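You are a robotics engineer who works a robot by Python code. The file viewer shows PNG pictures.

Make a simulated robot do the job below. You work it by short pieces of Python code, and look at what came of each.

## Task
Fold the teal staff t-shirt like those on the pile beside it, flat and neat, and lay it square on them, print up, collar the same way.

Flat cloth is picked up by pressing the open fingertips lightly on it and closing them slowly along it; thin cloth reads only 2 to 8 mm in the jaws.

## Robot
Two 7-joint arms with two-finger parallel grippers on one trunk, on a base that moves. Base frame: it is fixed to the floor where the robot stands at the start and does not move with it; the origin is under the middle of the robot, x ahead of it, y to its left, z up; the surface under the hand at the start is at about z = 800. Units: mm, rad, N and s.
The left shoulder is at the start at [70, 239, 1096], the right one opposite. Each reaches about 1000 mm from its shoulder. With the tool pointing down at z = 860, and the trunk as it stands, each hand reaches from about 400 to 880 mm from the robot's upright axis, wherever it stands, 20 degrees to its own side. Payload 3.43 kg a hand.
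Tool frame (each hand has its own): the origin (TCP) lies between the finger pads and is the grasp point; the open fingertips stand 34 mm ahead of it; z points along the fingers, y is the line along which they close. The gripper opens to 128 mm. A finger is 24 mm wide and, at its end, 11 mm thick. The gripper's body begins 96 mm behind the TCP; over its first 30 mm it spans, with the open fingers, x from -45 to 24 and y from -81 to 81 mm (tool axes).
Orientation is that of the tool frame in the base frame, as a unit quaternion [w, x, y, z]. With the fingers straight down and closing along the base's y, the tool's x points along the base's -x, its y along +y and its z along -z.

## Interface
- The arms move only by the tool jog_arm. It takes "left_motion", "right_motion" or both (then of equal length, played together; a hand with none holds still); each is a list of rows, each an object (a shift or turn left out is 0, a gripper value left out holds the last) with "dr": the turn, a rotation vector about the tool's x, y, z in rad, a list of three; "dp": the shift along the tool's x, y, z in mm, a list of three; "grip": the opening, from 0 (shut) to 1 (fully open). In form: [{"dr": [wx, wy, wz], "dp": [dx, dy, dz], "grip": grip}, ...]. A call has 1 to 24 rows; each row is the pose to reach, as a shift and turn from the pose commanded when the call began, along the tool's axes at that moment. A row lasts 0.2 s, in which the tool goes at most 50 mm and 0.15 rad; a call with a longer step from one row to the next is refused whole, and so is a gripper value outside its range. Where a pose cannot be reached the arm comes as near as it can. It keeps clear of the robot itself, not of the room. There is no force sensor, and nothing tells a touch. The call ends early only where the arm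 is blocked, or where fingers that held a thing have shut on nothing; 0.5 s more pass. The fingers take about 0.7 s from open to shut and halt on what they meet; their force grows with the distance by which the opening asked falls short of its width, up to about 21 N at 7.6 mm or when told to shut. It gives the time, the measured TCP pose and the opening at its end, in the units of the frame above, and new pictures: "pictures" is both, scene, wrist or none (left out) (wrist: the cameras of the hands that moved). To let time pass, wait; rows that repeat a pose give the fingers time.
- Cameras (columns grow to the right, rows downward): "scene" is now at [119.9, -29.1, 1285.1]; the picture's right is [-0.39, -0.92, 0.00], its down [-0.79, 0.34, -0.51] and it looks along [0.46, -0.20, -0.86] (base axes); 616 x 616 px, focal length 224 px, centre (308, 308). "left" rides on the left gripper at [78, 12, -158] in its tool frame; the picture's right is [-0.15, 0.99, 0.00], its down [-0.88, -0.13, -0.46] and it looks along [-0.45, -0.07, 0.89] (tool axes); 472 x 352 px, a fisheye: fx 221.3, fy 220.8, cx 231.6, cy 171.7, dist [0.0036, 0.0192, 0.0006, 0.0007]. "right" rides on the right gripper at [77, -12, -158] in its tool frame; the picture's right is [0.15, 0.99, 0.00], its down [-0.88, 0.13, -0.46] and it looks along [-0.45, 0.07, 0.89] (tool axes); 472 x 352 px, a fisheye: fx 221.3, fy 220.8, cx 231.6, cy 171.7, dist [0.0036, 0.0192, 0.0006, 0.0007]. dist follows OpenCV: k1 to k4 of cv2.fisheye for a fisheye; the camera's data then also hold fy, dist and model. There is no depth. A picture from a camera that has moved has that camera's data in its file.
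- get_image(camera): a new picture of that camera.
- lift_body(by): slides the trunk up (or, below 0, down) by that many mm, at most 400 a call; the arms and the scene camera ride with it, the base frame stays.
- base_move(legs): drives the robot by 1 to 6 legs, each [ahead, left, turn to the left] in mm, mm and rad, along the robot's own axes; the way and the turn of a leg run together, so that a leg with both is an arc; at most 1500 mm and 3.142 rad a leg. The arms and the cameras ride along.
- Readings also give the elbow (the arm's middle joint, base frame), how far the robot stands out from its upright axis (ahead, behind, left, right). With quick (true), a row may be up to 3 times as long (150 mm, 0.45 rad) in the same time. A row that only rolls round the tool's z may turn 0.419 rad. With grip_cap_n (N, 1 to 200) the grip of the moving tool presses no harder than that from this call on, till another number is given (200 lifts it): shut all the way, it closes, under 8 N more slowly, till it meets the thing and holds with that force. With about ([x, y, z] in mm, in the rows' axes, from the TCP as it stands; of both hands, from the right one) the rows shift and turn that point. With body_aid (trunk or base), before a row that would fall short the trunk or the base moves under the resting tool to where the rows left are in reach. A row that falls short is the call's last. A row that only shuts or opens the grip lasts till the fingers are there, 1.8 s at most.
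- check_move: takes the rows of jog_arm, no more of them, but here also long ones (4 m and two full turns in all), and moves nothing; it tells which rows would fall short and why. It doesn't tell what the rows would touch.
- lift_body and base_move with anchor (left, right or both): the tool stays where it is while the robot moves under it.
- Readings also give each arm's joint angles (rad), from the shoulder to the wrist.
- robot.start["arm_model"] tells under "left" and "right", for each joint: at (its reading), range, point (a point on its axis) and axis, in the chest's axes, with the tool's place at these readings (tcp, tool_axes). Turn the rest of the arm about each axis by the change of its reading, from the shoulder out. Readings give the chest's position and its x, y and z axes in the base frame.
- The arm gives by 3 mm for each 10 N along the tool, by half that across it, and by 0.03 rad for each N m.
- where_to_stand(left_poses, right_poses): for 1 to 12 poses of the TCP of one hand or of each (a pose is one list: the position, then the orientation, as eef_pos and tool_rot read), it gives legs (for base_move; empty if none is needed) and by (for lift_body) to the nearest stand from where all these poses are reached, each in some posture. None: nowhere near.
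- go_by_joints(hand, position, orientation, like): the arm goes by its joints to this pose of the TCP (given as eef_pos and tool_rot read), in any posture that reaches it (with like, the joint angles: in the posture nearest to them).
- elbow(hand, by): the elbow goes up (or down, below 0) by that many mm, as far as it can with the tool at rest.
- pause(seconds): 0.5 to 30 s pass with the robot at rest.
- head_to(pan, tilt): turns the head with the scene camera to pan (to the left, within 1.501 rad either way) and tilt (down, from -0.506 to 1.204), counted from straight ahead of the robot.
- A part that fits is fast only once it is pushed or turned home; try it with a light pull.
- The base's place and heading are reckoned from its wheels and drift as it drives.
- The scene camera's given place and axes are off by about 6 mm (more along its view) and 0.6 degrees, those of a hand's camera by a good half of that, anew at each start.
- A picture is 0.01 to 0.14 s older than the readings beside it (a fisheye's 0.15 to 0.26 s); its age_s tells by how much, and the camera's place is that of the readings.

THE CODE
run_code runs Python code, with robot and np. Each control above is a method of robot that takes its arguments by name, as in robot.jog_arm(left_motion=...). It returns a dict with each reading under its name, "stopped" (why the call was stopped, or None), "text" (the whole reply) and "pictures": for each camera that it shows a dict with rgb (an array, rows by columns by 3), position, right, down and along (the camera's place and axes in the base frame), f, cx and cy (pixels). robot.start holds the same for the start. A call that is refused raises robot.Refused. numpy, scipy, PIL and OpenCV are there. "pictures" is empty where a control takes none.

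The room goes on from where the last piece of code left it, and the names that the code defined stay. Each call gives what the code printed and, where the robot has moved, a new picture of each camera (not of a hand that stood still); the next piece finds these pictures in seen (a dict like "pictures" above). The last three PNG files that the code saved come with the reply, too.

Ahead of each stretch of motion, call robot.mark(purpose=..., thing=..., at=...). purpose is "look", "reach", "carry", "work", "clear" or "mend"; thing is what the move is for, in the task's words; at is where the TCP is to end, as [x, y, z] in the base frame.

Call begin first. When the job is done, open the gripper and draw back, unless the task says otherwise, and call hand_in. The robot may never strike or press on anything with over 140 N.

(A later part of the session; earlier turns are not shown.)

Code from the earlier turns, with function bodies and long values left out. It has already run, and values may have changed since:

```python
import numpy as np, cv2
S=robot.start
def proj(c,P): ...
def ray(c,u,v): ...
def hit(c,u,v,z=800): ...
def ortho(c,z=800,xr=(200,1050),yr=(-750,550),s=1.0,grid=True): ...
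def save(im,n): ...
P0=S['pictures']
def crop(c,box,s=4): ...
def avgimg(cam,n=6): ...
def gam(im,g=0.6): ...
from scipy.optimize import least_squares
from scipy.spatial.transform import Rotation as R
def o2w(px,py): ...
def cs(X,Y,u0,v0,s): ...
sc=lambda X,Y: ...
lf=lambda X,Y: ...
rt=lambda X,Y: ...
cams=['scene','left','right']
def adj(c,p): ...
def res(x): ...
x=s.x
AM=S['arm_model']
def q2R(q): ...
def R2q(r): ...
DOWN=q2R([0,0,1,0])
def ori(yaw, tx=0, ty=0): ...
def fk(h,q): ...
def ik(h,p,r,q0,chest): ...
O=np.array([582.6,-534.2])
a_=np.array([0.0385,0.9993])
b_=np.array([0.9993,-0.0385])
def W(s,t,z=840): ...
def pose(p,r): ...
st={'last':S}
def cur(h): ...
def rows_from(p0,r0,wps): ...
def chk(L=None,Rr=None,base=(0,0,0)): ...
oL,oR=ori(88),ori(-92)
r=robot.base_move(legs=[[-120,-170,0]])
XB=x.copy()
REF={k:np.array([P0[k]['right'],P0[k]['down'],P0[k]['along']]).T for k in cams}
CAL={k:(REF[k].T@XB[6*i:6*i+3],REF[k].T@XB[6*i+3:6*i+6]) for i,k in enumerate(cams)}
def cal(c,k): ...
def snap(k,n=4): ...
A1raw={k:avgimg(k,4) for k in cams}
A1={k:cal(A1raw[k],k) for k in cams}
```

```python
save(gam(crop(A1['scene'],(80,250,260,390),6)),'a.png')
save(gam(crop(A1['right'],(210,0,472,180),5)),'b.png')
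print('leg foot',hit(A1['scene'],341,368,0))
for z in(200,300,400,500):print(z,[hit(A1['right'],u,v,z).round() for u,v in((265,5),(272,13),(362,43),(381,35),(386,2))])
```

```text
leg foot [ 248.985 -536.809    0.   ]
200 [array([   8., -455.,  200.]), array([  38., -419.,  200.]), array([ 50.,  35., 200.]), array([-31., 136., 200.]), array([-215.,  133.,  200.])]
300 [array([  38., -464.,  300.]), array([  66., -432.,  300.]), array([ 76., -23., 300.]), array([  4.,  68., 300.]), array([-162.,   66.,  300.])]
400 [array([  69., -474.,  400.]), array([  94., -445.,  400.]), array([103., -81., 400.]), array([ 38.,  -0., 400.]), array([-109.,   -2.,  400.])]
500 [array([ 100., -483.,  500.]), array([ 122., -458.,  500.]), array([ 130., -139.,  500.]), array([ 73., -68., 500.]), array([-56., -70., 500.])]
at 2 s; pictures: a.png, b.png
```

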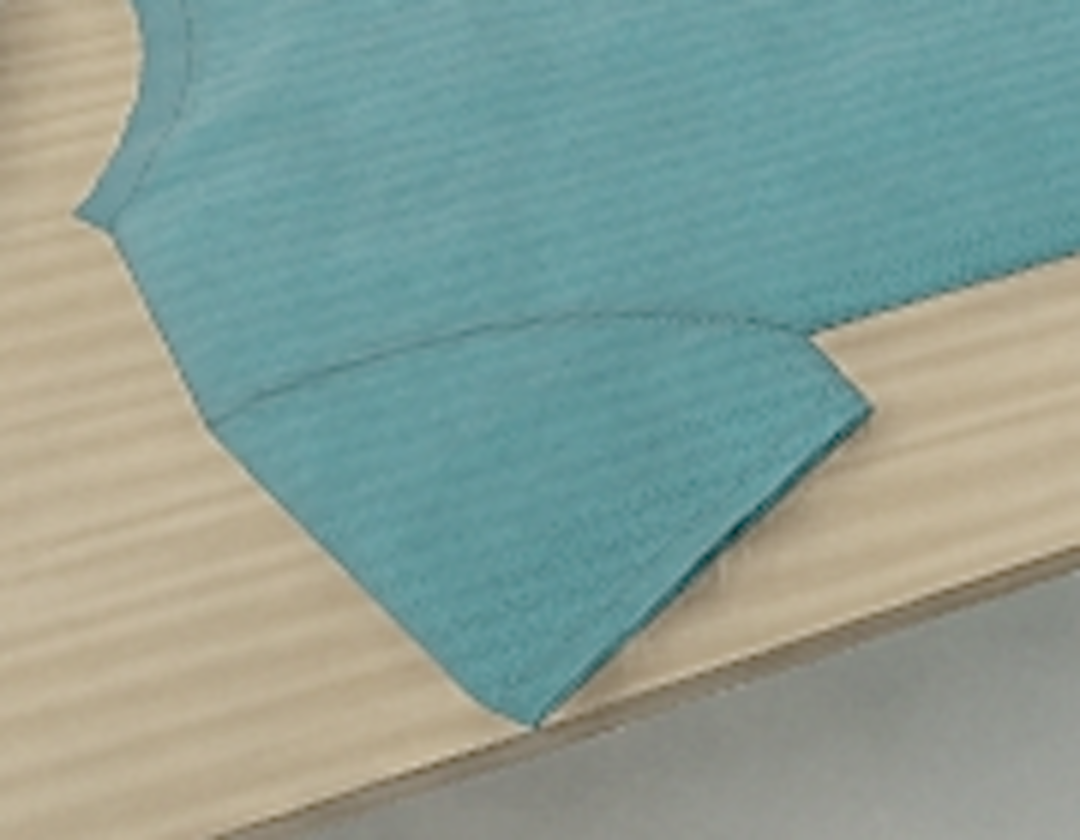

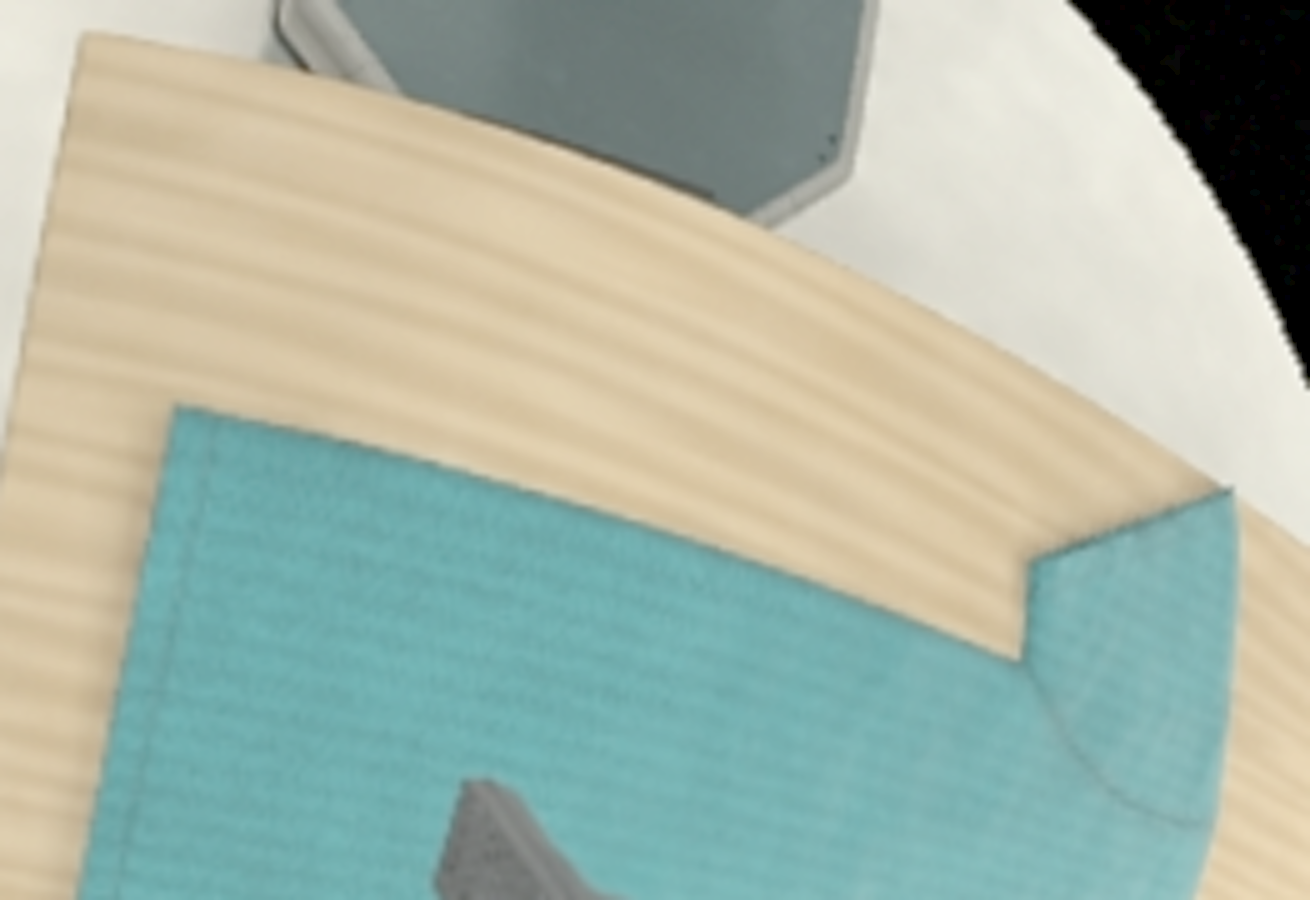

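```python
from scipy.spatial.transform import Slerp
cmd={h:cur(h) for h in('left','right')}
gcur={'left':1.0,'right':1.0}
def brief(r):
    print('t',r['time_s'],'stopped',r['stopped'])
    for h in('left','right'):
        p=np.array(r[h+'_eef_pos']);e=(cmd[h][1].inv()*q2R(r[h+'_tool_rot'])).as_rotvec()
        print(' ',h,p,'err',(p-cmd[h][0]).round(1),e.round(3),'gap',r[h+'_finger_gap'],r[h+'_joint angles'])
    print('  chest',r['chest position'])
def go(L=None,Rr=None,pictures=None,quiet=False,**kw):
    a={}
    if L:a['left_motion']=rows_from(*cmd['left'],L)
    if Rr:a['right_motion']=rows_from(*cmd['right'],Rr)
    if pictures:a['pictures']=pictures
    r=robot.jog_arm(**a,**kw);st['last']=r
    for h,w in(('left',L),('right',Rr)):
        if w:
            cmd[h]=(np.array(w[-1][0],float),w[-1][1])
            for k in w:
                if len(k)>2 and k[2] is not None:gcur[h]=k[2]
    if r['stopped']:
        print('STOPPED',r['text'])
        for h in('left','right'):cmd[h]=cur(h)
    if not quiet:brief(r)
    return r
def ease(n,k=0.5):
    u=np.arange(1,n+1)/n;return (1-k)*u+k*(3*u**2-2*u**3)
def seg(h,p,r,g,n,via=None,k=0.5,start=None):
    p0,r0=(start[0],start[1]) if start else cmd[h];g0=start[2] if start else gcur[h]
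    sl=Slerp([0,1],R.concatenate([r0,r]));out=[];p=np.array(p,float)
    for u in ease(n,k):
        u=min(u,1.0)
        P=p0+(p-p0)*u if via is None else (1-u)**2*p0+2*u*(1-u)*np.array(via)+u*u*p
        out.append((P,sl(u),None if g is None else g0+(g-g0)*u))
    return out
def pre(L=None,Rr=None):
    a={}
    if L:a['left_motion']=rows_from(*cmd['left'],L)
    if Rr:a['right_motion']=rows_from(*cmd['right'],Rr)
    return robot.check_move(**a)['text']
oL,oR=ori(87.8),ori(-92.2)
G=44
gL=W(497,-348+G/2,885);gR=W(28,-236+G/2,885)
L=seg('left',gL,oL,G/128,14,via=[gL[0]+20,gL[1],1000]);Rr=seg('right',gR,oR,G/128,14,via=[gR[0],gR[1],1000])
print(pre(L,Rr))
robot.mark(purpose="reach",thing="teal staff t-shirt, near sleeve and hem corner",at=[float(v) for v in gL])
r=go(L,Rr)
A2raw={k:avgimg(k,4) for k in cams};A2={k:cal(A2raw[k],k) for k in cams}
save(ortho(A2['left'],809,(150,500),(-250,200),2.5),'a.png');save(ortho(A2['right'],809,(150,550),(-650,-300),2.5),'b.png')
```

```text
every row is in reach
t 6.4 stopped None
  left [275.7 -23.7 884.2] err [-0.3  1.3 -0.8] [ 0.003 -0.     0.001] gap 44.5 [1.866, 0.674, -1.824, 2.452, -1.478, 1.353, 0.126]
  right [ 369.7 -496.8  886.2] err [-0.1  1.2  1.2] [ 0.     0.    -0.002] gap 44.0 [2.033, 1.04, -2.075, 2.178, -1.44, 1.361, -0.466]
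  chest [-112.7, -176.5, 1095.8]
at 6 s; pictures: scene, right, left, a.png, b.png
```

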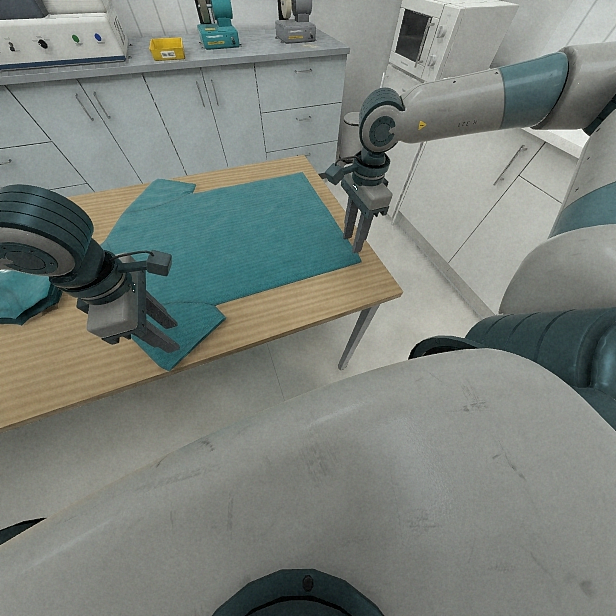

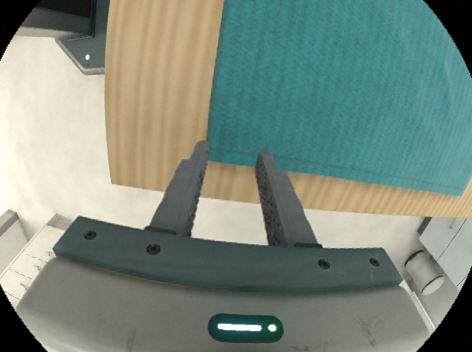

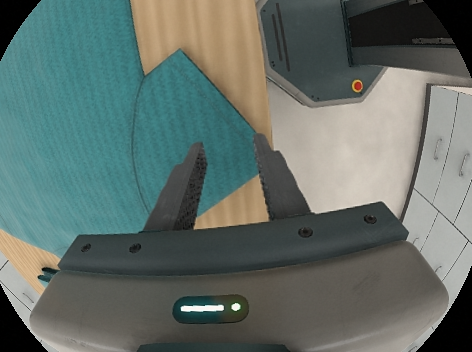

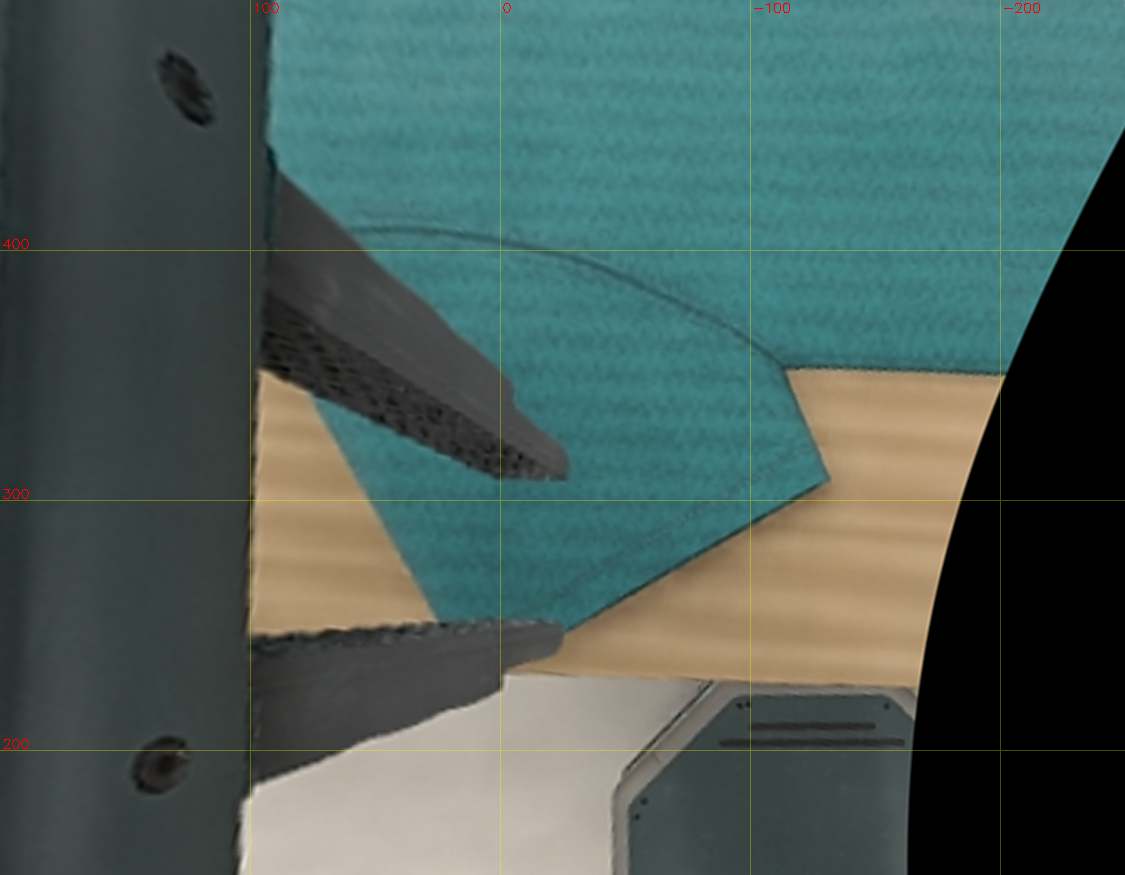

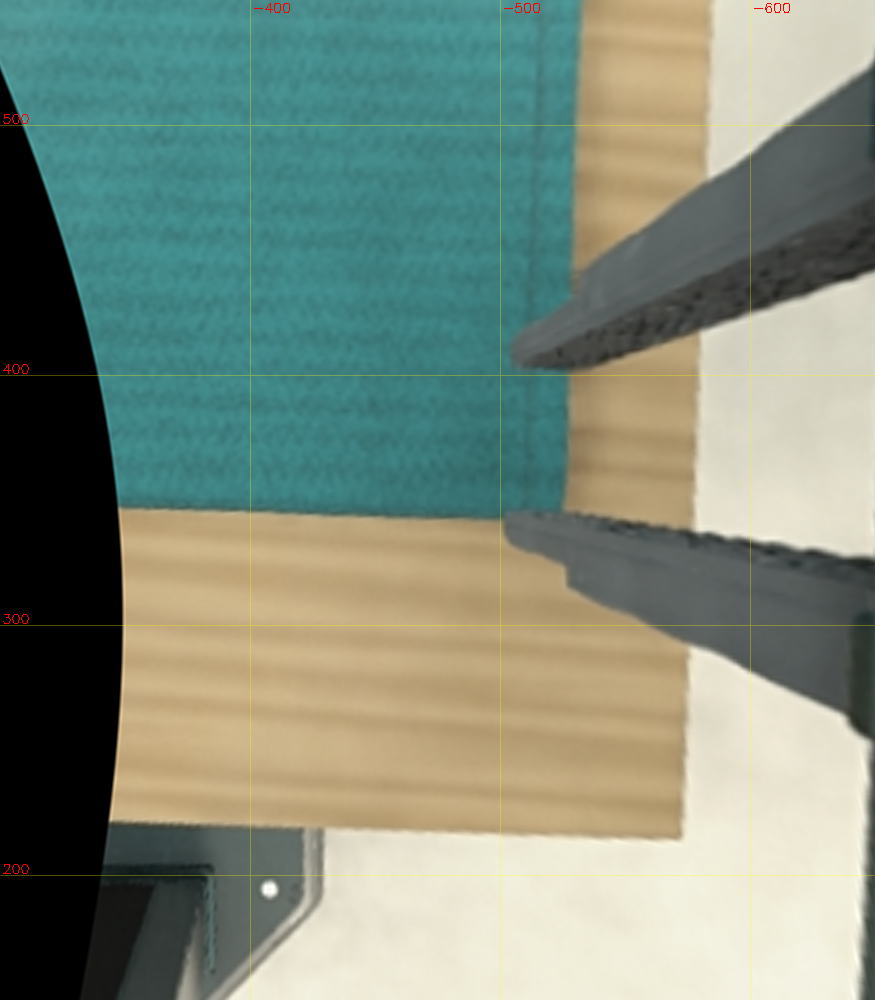

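```python
pL=W(497,-346+G/2,839);pR=W(26,-233+G/2,839)
robot.mark(purpose="reach",thing="teal staff t-shirt, near sleeve and hem corner",at=[float(v) for v in pL])
r=go(seg('left',pL,oL,None,5,k=1),seg('right',pR,oR,None,5,k=1))
```

```text
t 8.0 stopped None
  left [277.6 -23.7 839. ] err [-0.4  1.4  0. ] [0.    0.003 0.004] gap 44.5 [1.782, 0.661, -1.89, 2.447, -1.614, 1.323, 0.152]
  right [ 372.2 -498.2  840.5] err [-0.5  1.9  1.5] [ 0.     0.    -0.002] gap 44.0 [1.958, 1.031, -2.122, 2.169, -1.529, 1.285, -0.452]
  chest [-112.7, -176.5, 1095.5]
at 8 s; pictures: scene, right, left
```

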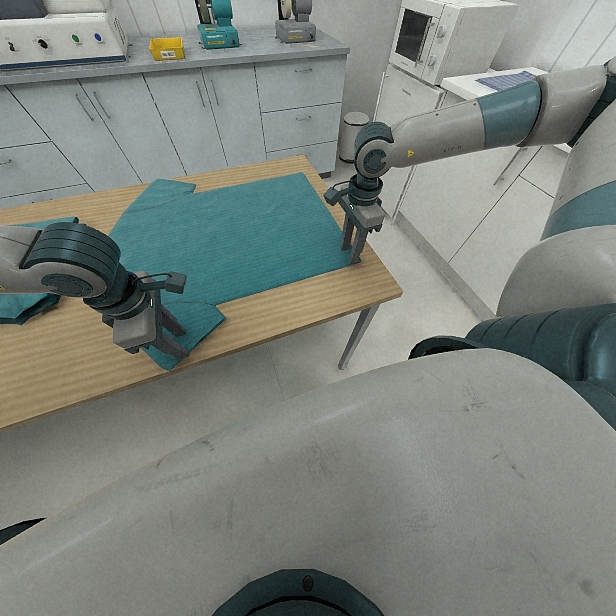

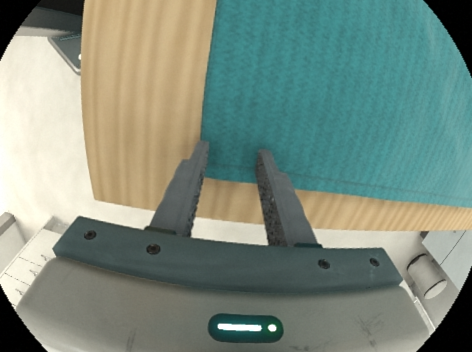

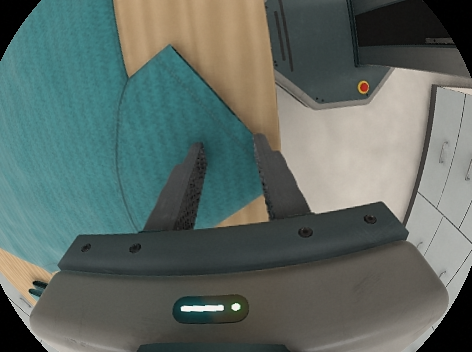

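```python
A3raw={k:avgimg(k,6) for k in ['left','right']};A3={k:cal(A3raw[k],k) for k in A3raw}
def score(c1,c2,z,xr,yr):
    a=ortho(c1,z,xr,yr,2,False).astype(float);b=ortho(c2,z,xr,yr,2,False).astype(float)
    a=cv2.GaussianBlur(a,(0,0),1.5)-cv2.GaussianBlur(a,(0,0),12);b=cv2.GaussianBlur(b,(0,0),1.5)-cv2.GaussianBlur(b,(0,0),12)
    return (a*b).sum()/np.sqrt((a*a).sum()*(b*b).sum())
zs=np.arange(785,825,1.)
for k,regs in(('right',[((235,330),(-490,-400)),((205,235),(-490,-400)),((420,520),(-500,-400)),((480,700),(-600,-560))]),('left',[((235,290),(-150,-110)),((330,430),(-110,-40))])):
    for xr,yr in regs:
        sc_=[score(A2[k],A3[k],z,xr,yr) for z in zs];print(k,xr,yr,zs[np.argmax(sc_)],max(sc_))
save(np.vstack([gam(crop(A3['left'],(150,80,320,220),5)),gam(crop(A3['right'],(150,80,320,220),5))]),'a.png')
```

```text
right (235, 330) (-490, -400) 799.0 0.9841912947966577
right (205, 235) (-490, -400) 795.0 0.867768686833137
right (420, 520) (-500, -400) 800.0 0.951269701542518
right (480, 700) (-600, -560) 795.0 0.917716119536298
left (235, 290) (-150, -110) 794.0 0.9717034223919829
left (330, 430) (-110, -40) 810.0 0.9673869115162613
at 8 s; pictures: a.png
```

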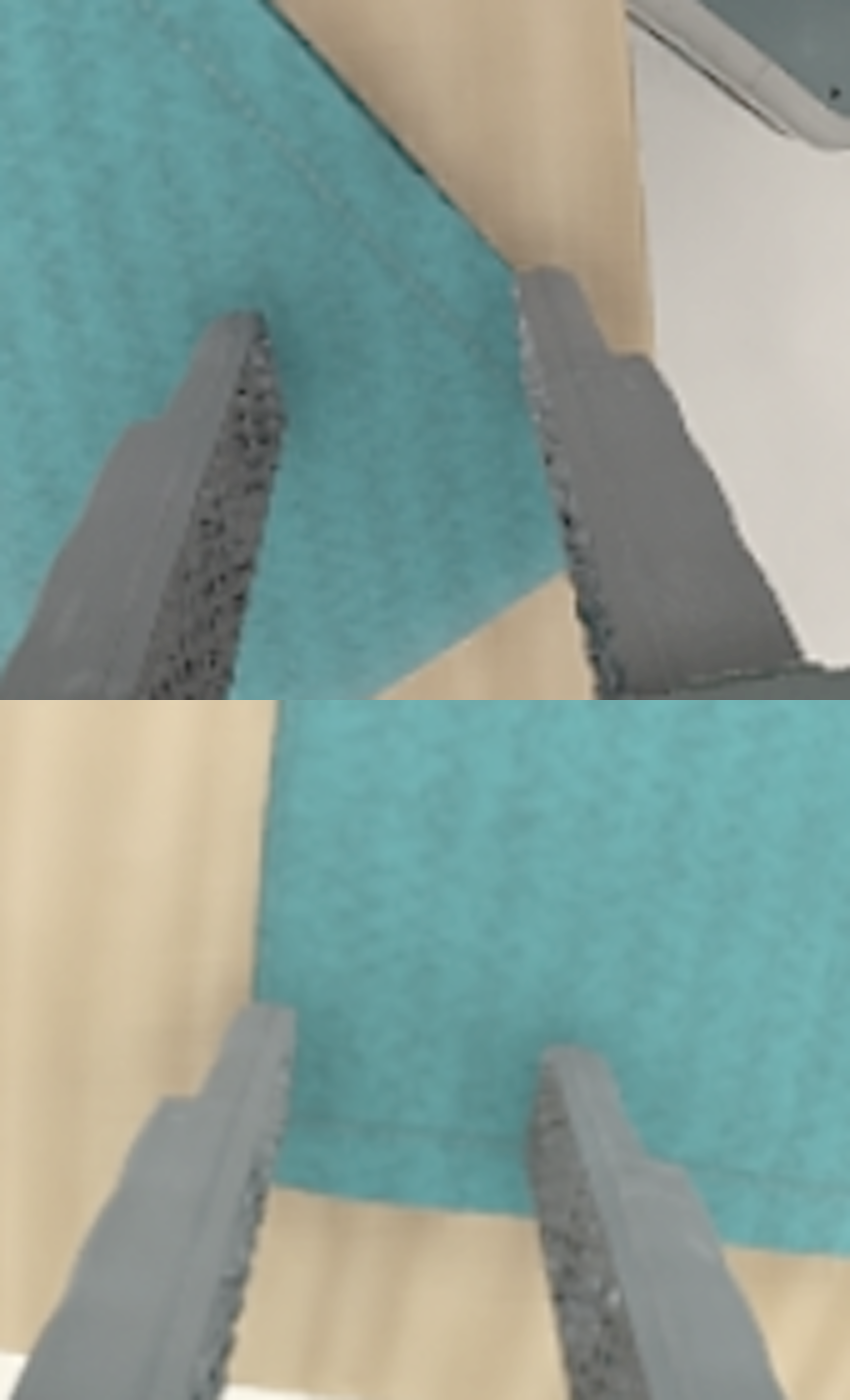

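```python
pL[2]=833.5;pR[2]=832
r=go(seg('left',pL,oL,None,2,k=0),seg('right',pR,oR,None,2,k=0))
```

```text
t 8.7 stopped None
  left [277.5 -23.8 836.3] err [-0.5  1.3  2.8] [ 0.003 -0.     0.004] gap 44.5 [1.773, 0.66, -1.894, 2.445, -1.623, 1.321, 0.152]
  right [ 372.  -498.3  835.7] err [-0.7  1.8  3.7] [-0.003  0.    -0.002] gap 44.0 [1.946, 1.03, -2.124, 2.169, -1.545, 1.276, -0.449]
  chest [-113.7, -176.4, 1095.8]
at 9 s; pictures: scene, right
```

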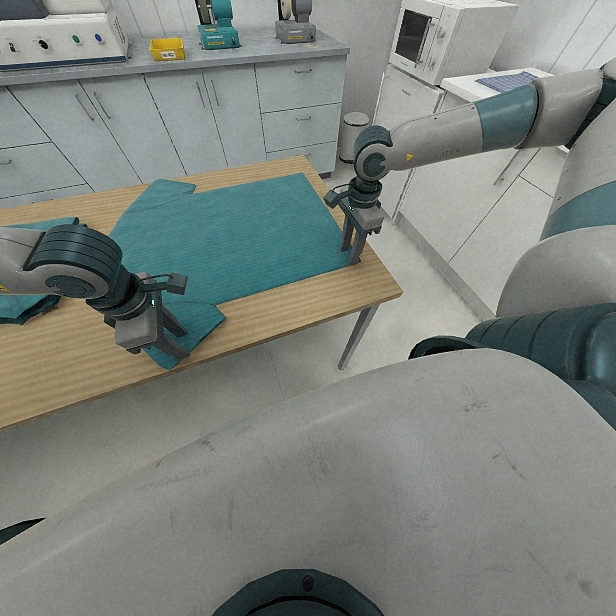

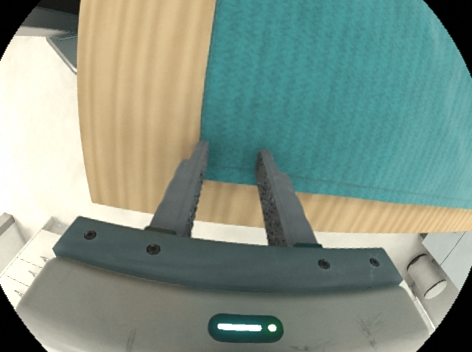

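```python
B3=np.r_[b_,0];A3v=np.r_[a_,0]
qL=pL+B3*18+[0,0,0.7];qR=pR+B3*18+[0,0,0.7]
robot.mark(purpose="work",thing="teal staff t-shirt, pinch near sleeve and hem corner",at=[float(v) for v in qL])
L=seg('left',qL,oL,0,8,k=0);Rr=seg('right',qR,oR,0,8,k=0)
r=go(L+[L[-1]],Rr+[Rr[-1]])
def wr(n='a.png',box=(130,60,340,240),s=4):
    save(np.vstack([gam(crop(avgimg(k,3),box,s),0.7) for k in('left','right')]),n)
wr()
```

```text
t 10.8 stopped None
  left [295.6 -24.5 836.4] err [-0.3  1.3  2.2] [0.    0.003 0.004] gap 6.5 [1.77, 0.665, -1.887, 2.389, -1.606, 1.321, 0.089]
  right [ 389.5 -499.1  835.9] err [-1.2  1.7  3.2] [ 0.003 -0.    -0.002] gap 6.2 [1.934, 1.007, -2.112, 2.11, -1.522, 1.278, -0.487]
  chest [-113.9, -176.4, 1095.5]
at 11 s; pictures: scene, right, left, a.png
```

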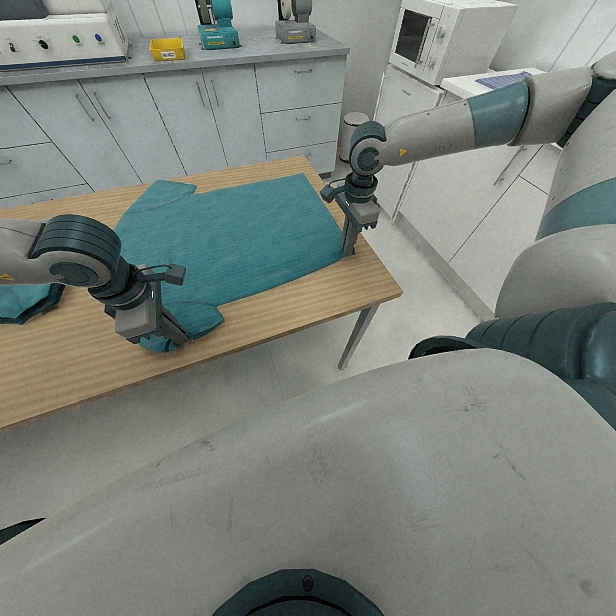

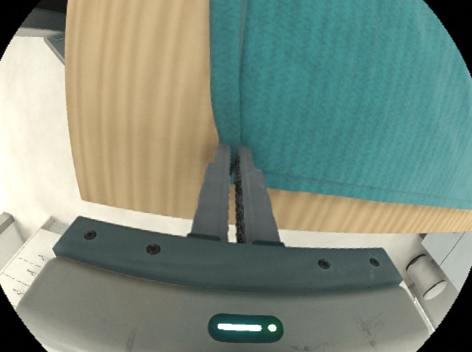

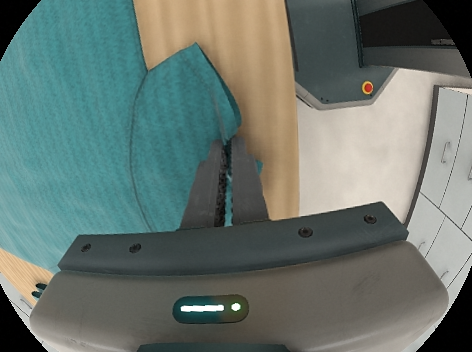

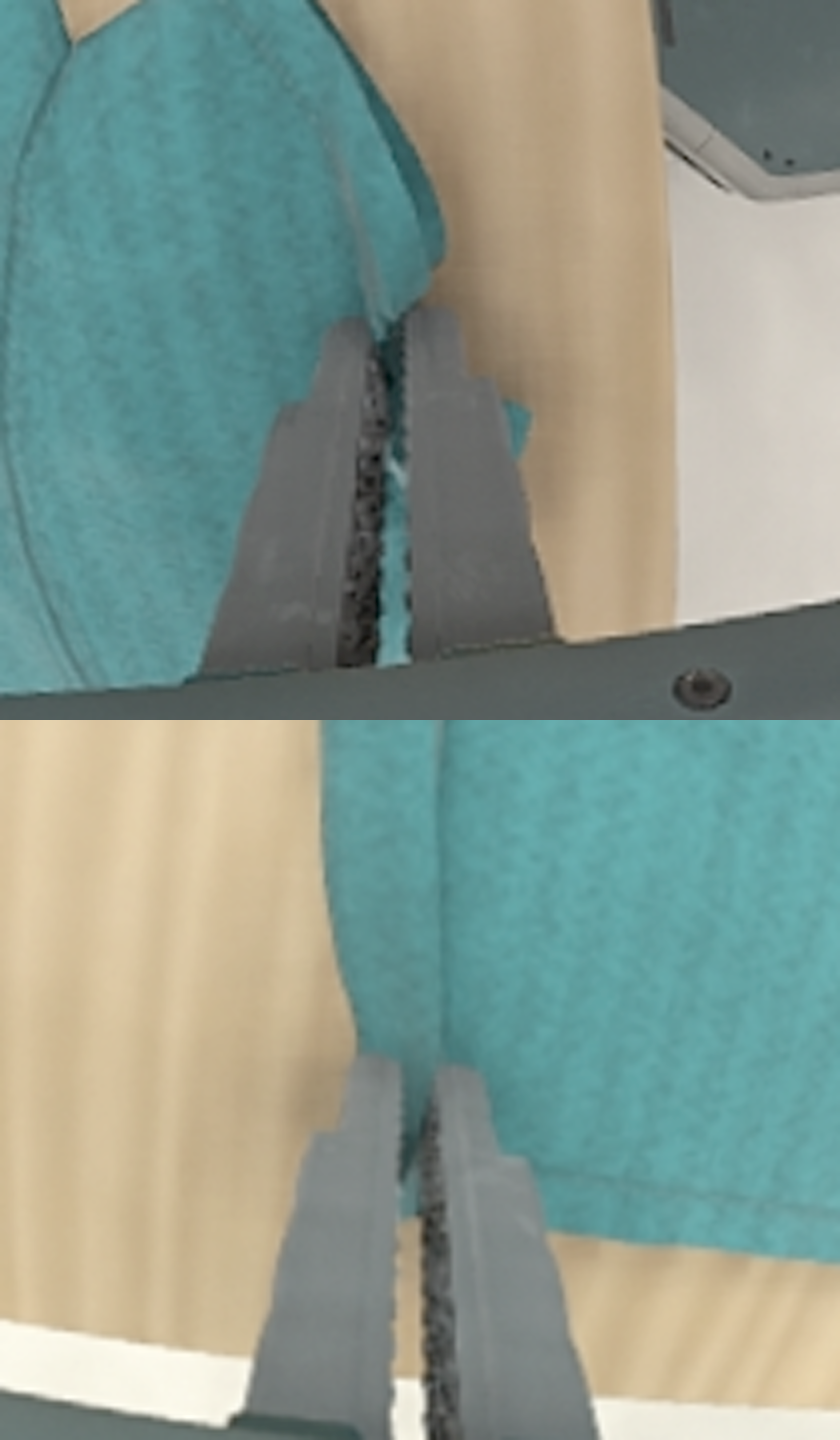

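```python
def tipw(tip,r,g=None): return (np.array(tip)-34*r.apply([0,0,1]),r,g)
def tilt(r,axis,deg): return R.from_rotvec(np.array(axis)*np.radians(deg))*r
def arc(s,t0,t1,o,tl,n,zend=816,z0=802,hf=0.88):
    c=(t0+t1)/2;Rd=(t1-t0)/2;out=[]
    for u in ease(n,0.6):
        th=np.pi*u
        out.append(tipw(W(s,c-Rd*np.cos(th),z0+(zend-z0)*u+hf*abs(Rd)*np.sin(th)),tilt(o,A3v,tl*u)))
    return out
L=arc(497,-306,24,oL,18,18);Rr=arc(26,-193,-86,oR,25,18,hf=0.8)
print(pre(L,Rr))
robot.mark(purpose="work",thing="teal staff t-shirt, fold near side in",at=[float(v) for v in L[-1][0]])
r=go(L,Rr)
def view(z=809,xr=(200,1050),yr=(-650,450),n='a.png',s=1.1):
    c=snap('scene');save(gam(ortho(c,z,xr,yr,s),0.8),n);return c
c=view();save(gam(crop(c,(80,130,400,350),4),0.8),'b.png')
```

```text
every row is in reach
t 15.9 stopped None
  left [636.1 -37.8 848.3] err [-0.1  1.1 -0. ] [ 0.002  0.006 -0.   ] gap 3.8 [1.597, 0.077, -1.806, 0.503, -1.236, 1.766, -1.192]
  right [ 512.  -504.   847.7] err [-0.   1.5  0.9] [-0.006  0.     0.001] gap 4.2 [1.777, 0.642, -2.065, 1.264, -1.063, 1.639, -1.016]
  chest [-110.8, -176.9, 1096.4]
at 16 s; pictures: scene, right, left, a.png, b.png
```

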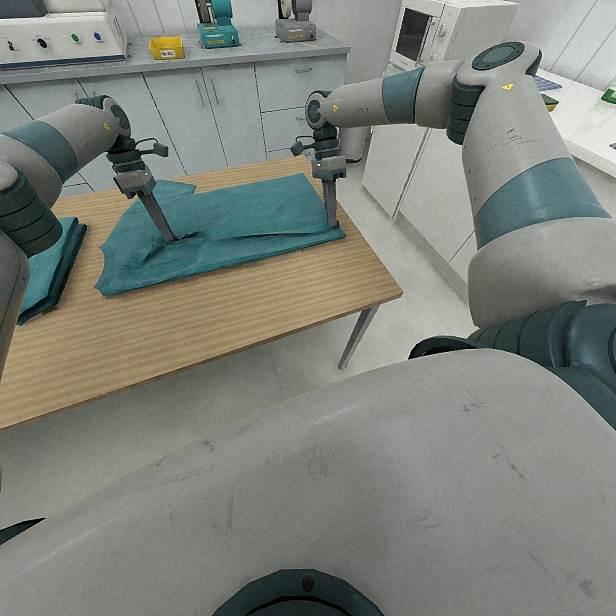

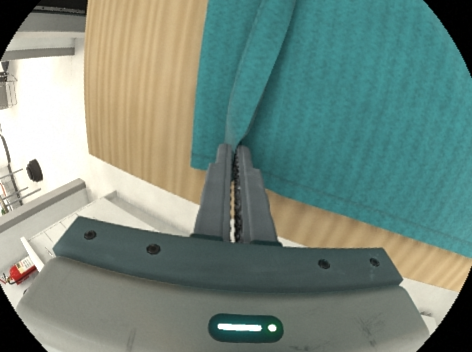

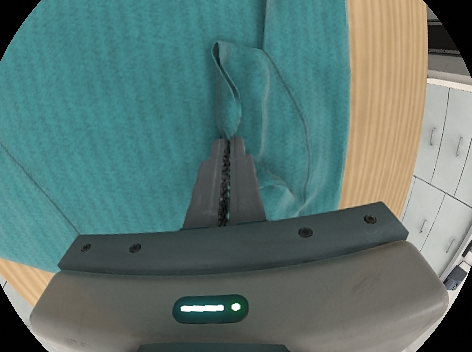

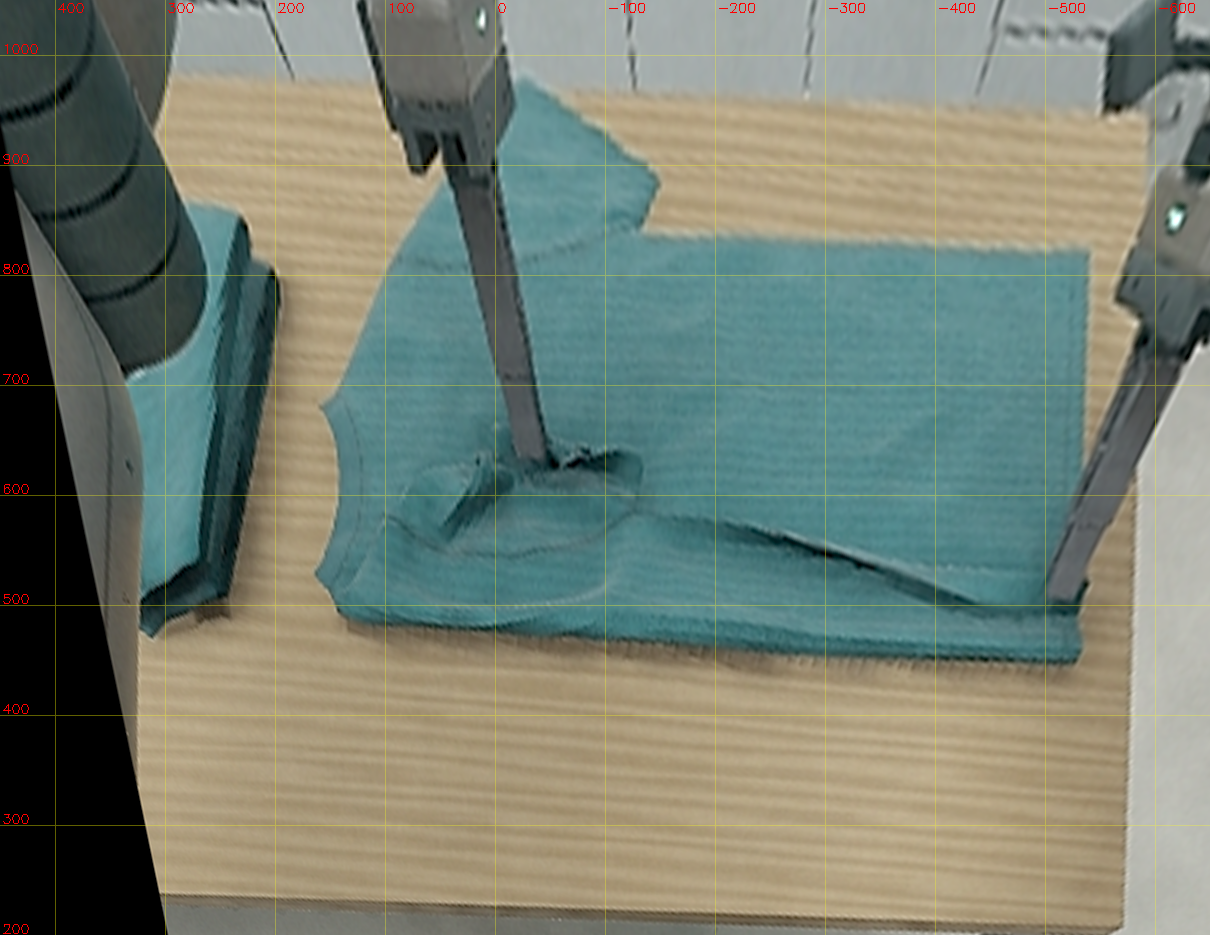

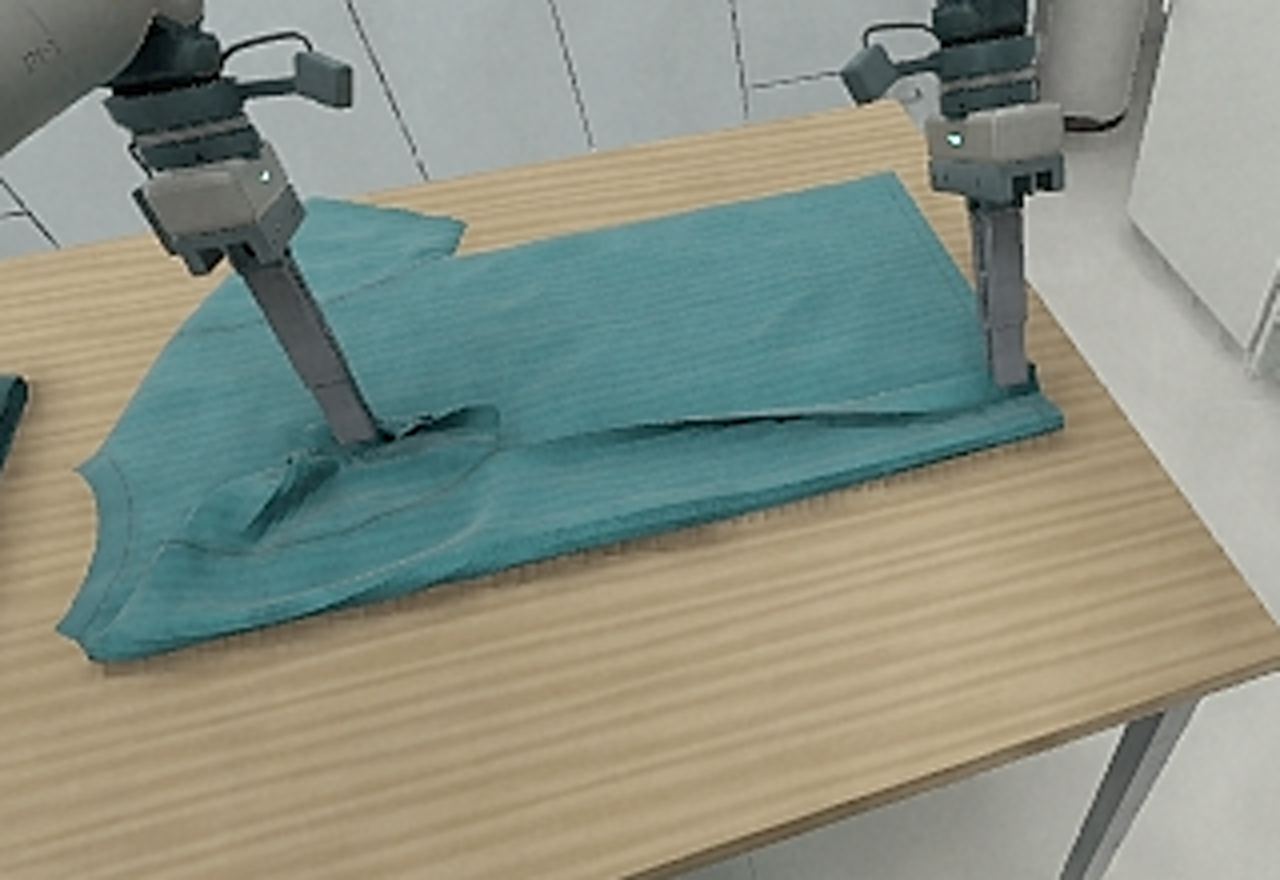

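```python
eL=tipw(W(497,24+14,820),tilt(oL,A3v,12));eR=tipw(W(26,-86+14,820),tilt(oR,A3v,18))
robot.mark(purpose="clear",thing="teal staff t-shirt, near flap",at=[float(v) for v in eL[0]])
r=go(seg('left',eL[0],eL[1],34/128,3,k=0),seg('right',eR[0],eR[1],34/128,3,k=0))
c=snap('scene');save(gam(crop(c,(80,130,400,350),4),0.8),'b.png');wr(box=(110,20,360,240),s=3)
```

```text
t 17.8 stopped None
  left [646.3 -37.8 853.8] err [-0.5  1.5  0.5] [-0.002  0.003 -0.001] gap 33.8 [1.628, 0.147, -1.803, 0.672, -1.264, 1.66, -1.105]
  right [ 522.5 -504.8  853.4] err [0.3 1.1 1.1] [-0.     0.004 -0.002] gap 34.2 [1.808, 0.679, -2.054, 1.342, -1.127, 1.55, -0.976]
  chest [-110.9, -176.9, 1096.4]
at 18 s; pictures: scene, right, left, b.png, a.png
```

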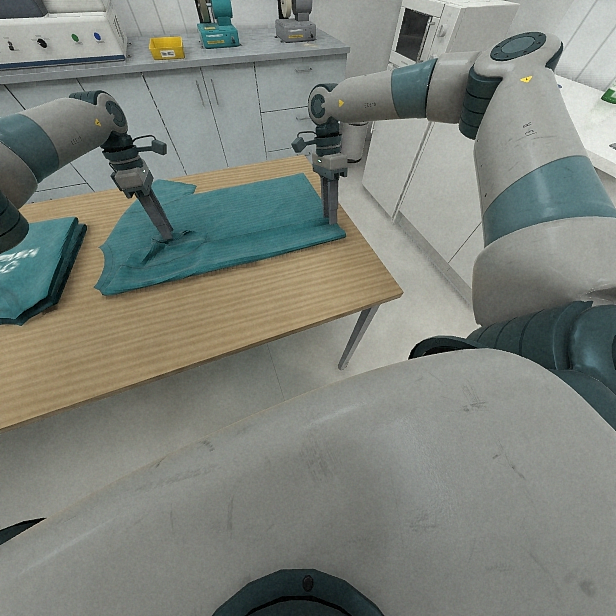

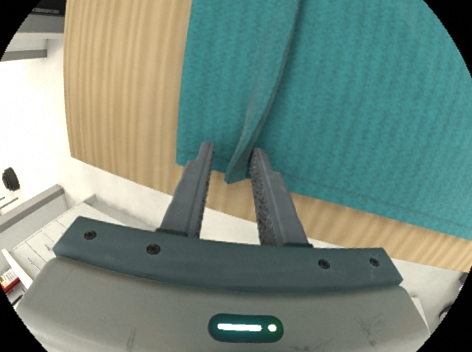

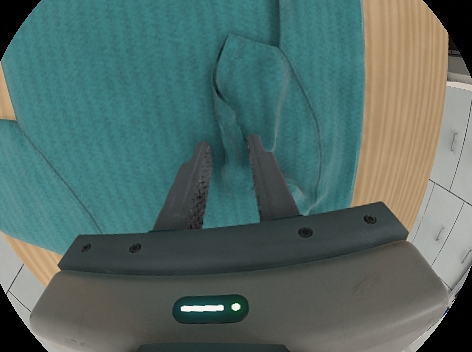

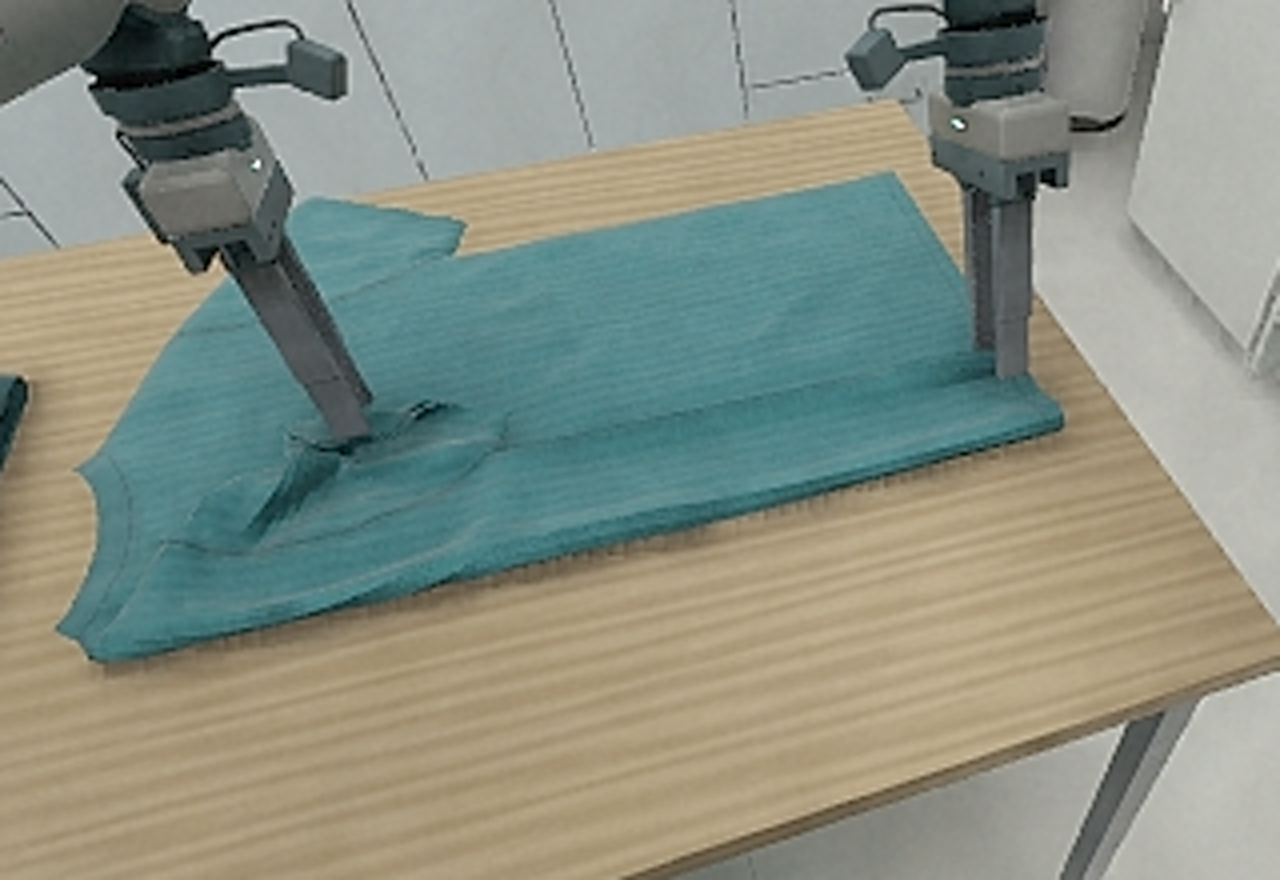

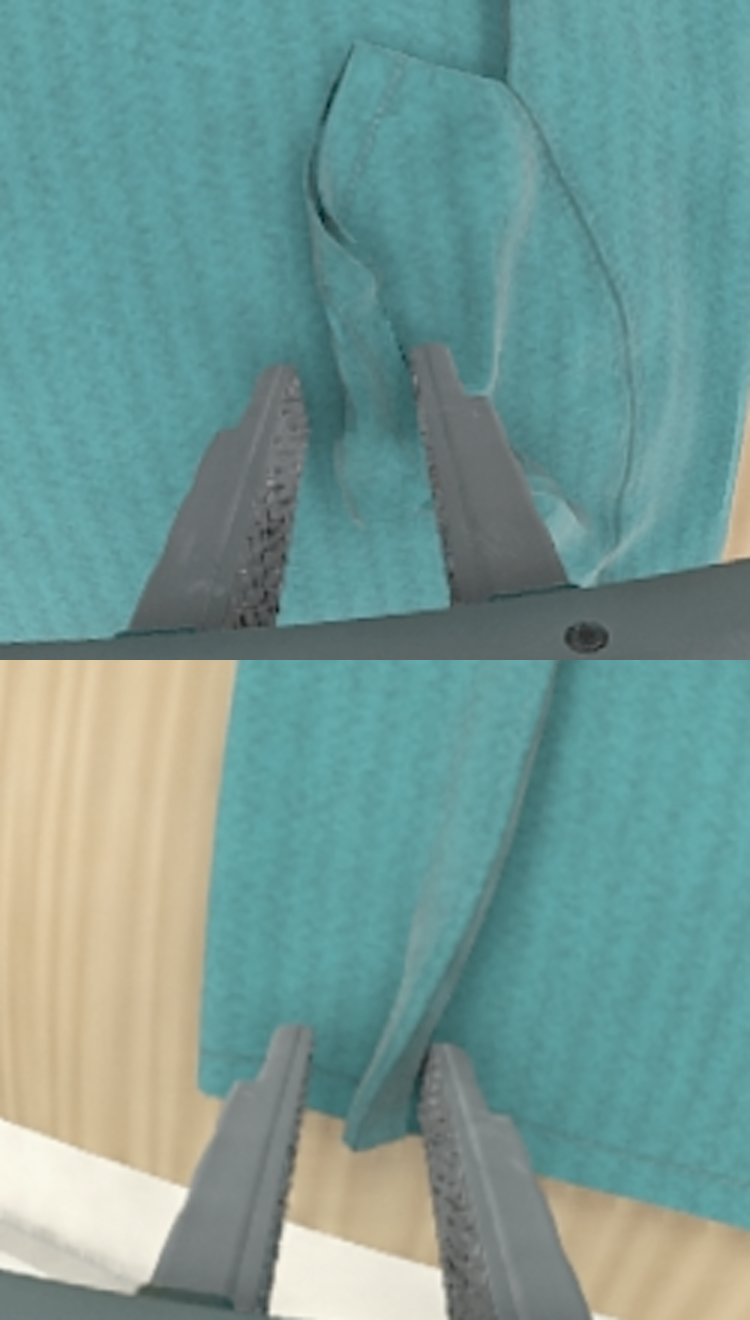

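```python
cl=snap('left',8);cs_=snap('scene',10)
def enh(im):
    g=im.astype(np.float32);m=cv2.GaussianBlur(g,(0,0),25)
    return np.clip(m*1.1+(g-m)*2.5,0,255).astype(np.uint8)
save(enh(ortho(cl,815,(480,720),(-160,120),4)),'a.png');save(enh(ortho(cs_,815,(480,720),(-160,120),4)),'b.png')
```

```text
at 18 s; pictures: a.png, b.png
```

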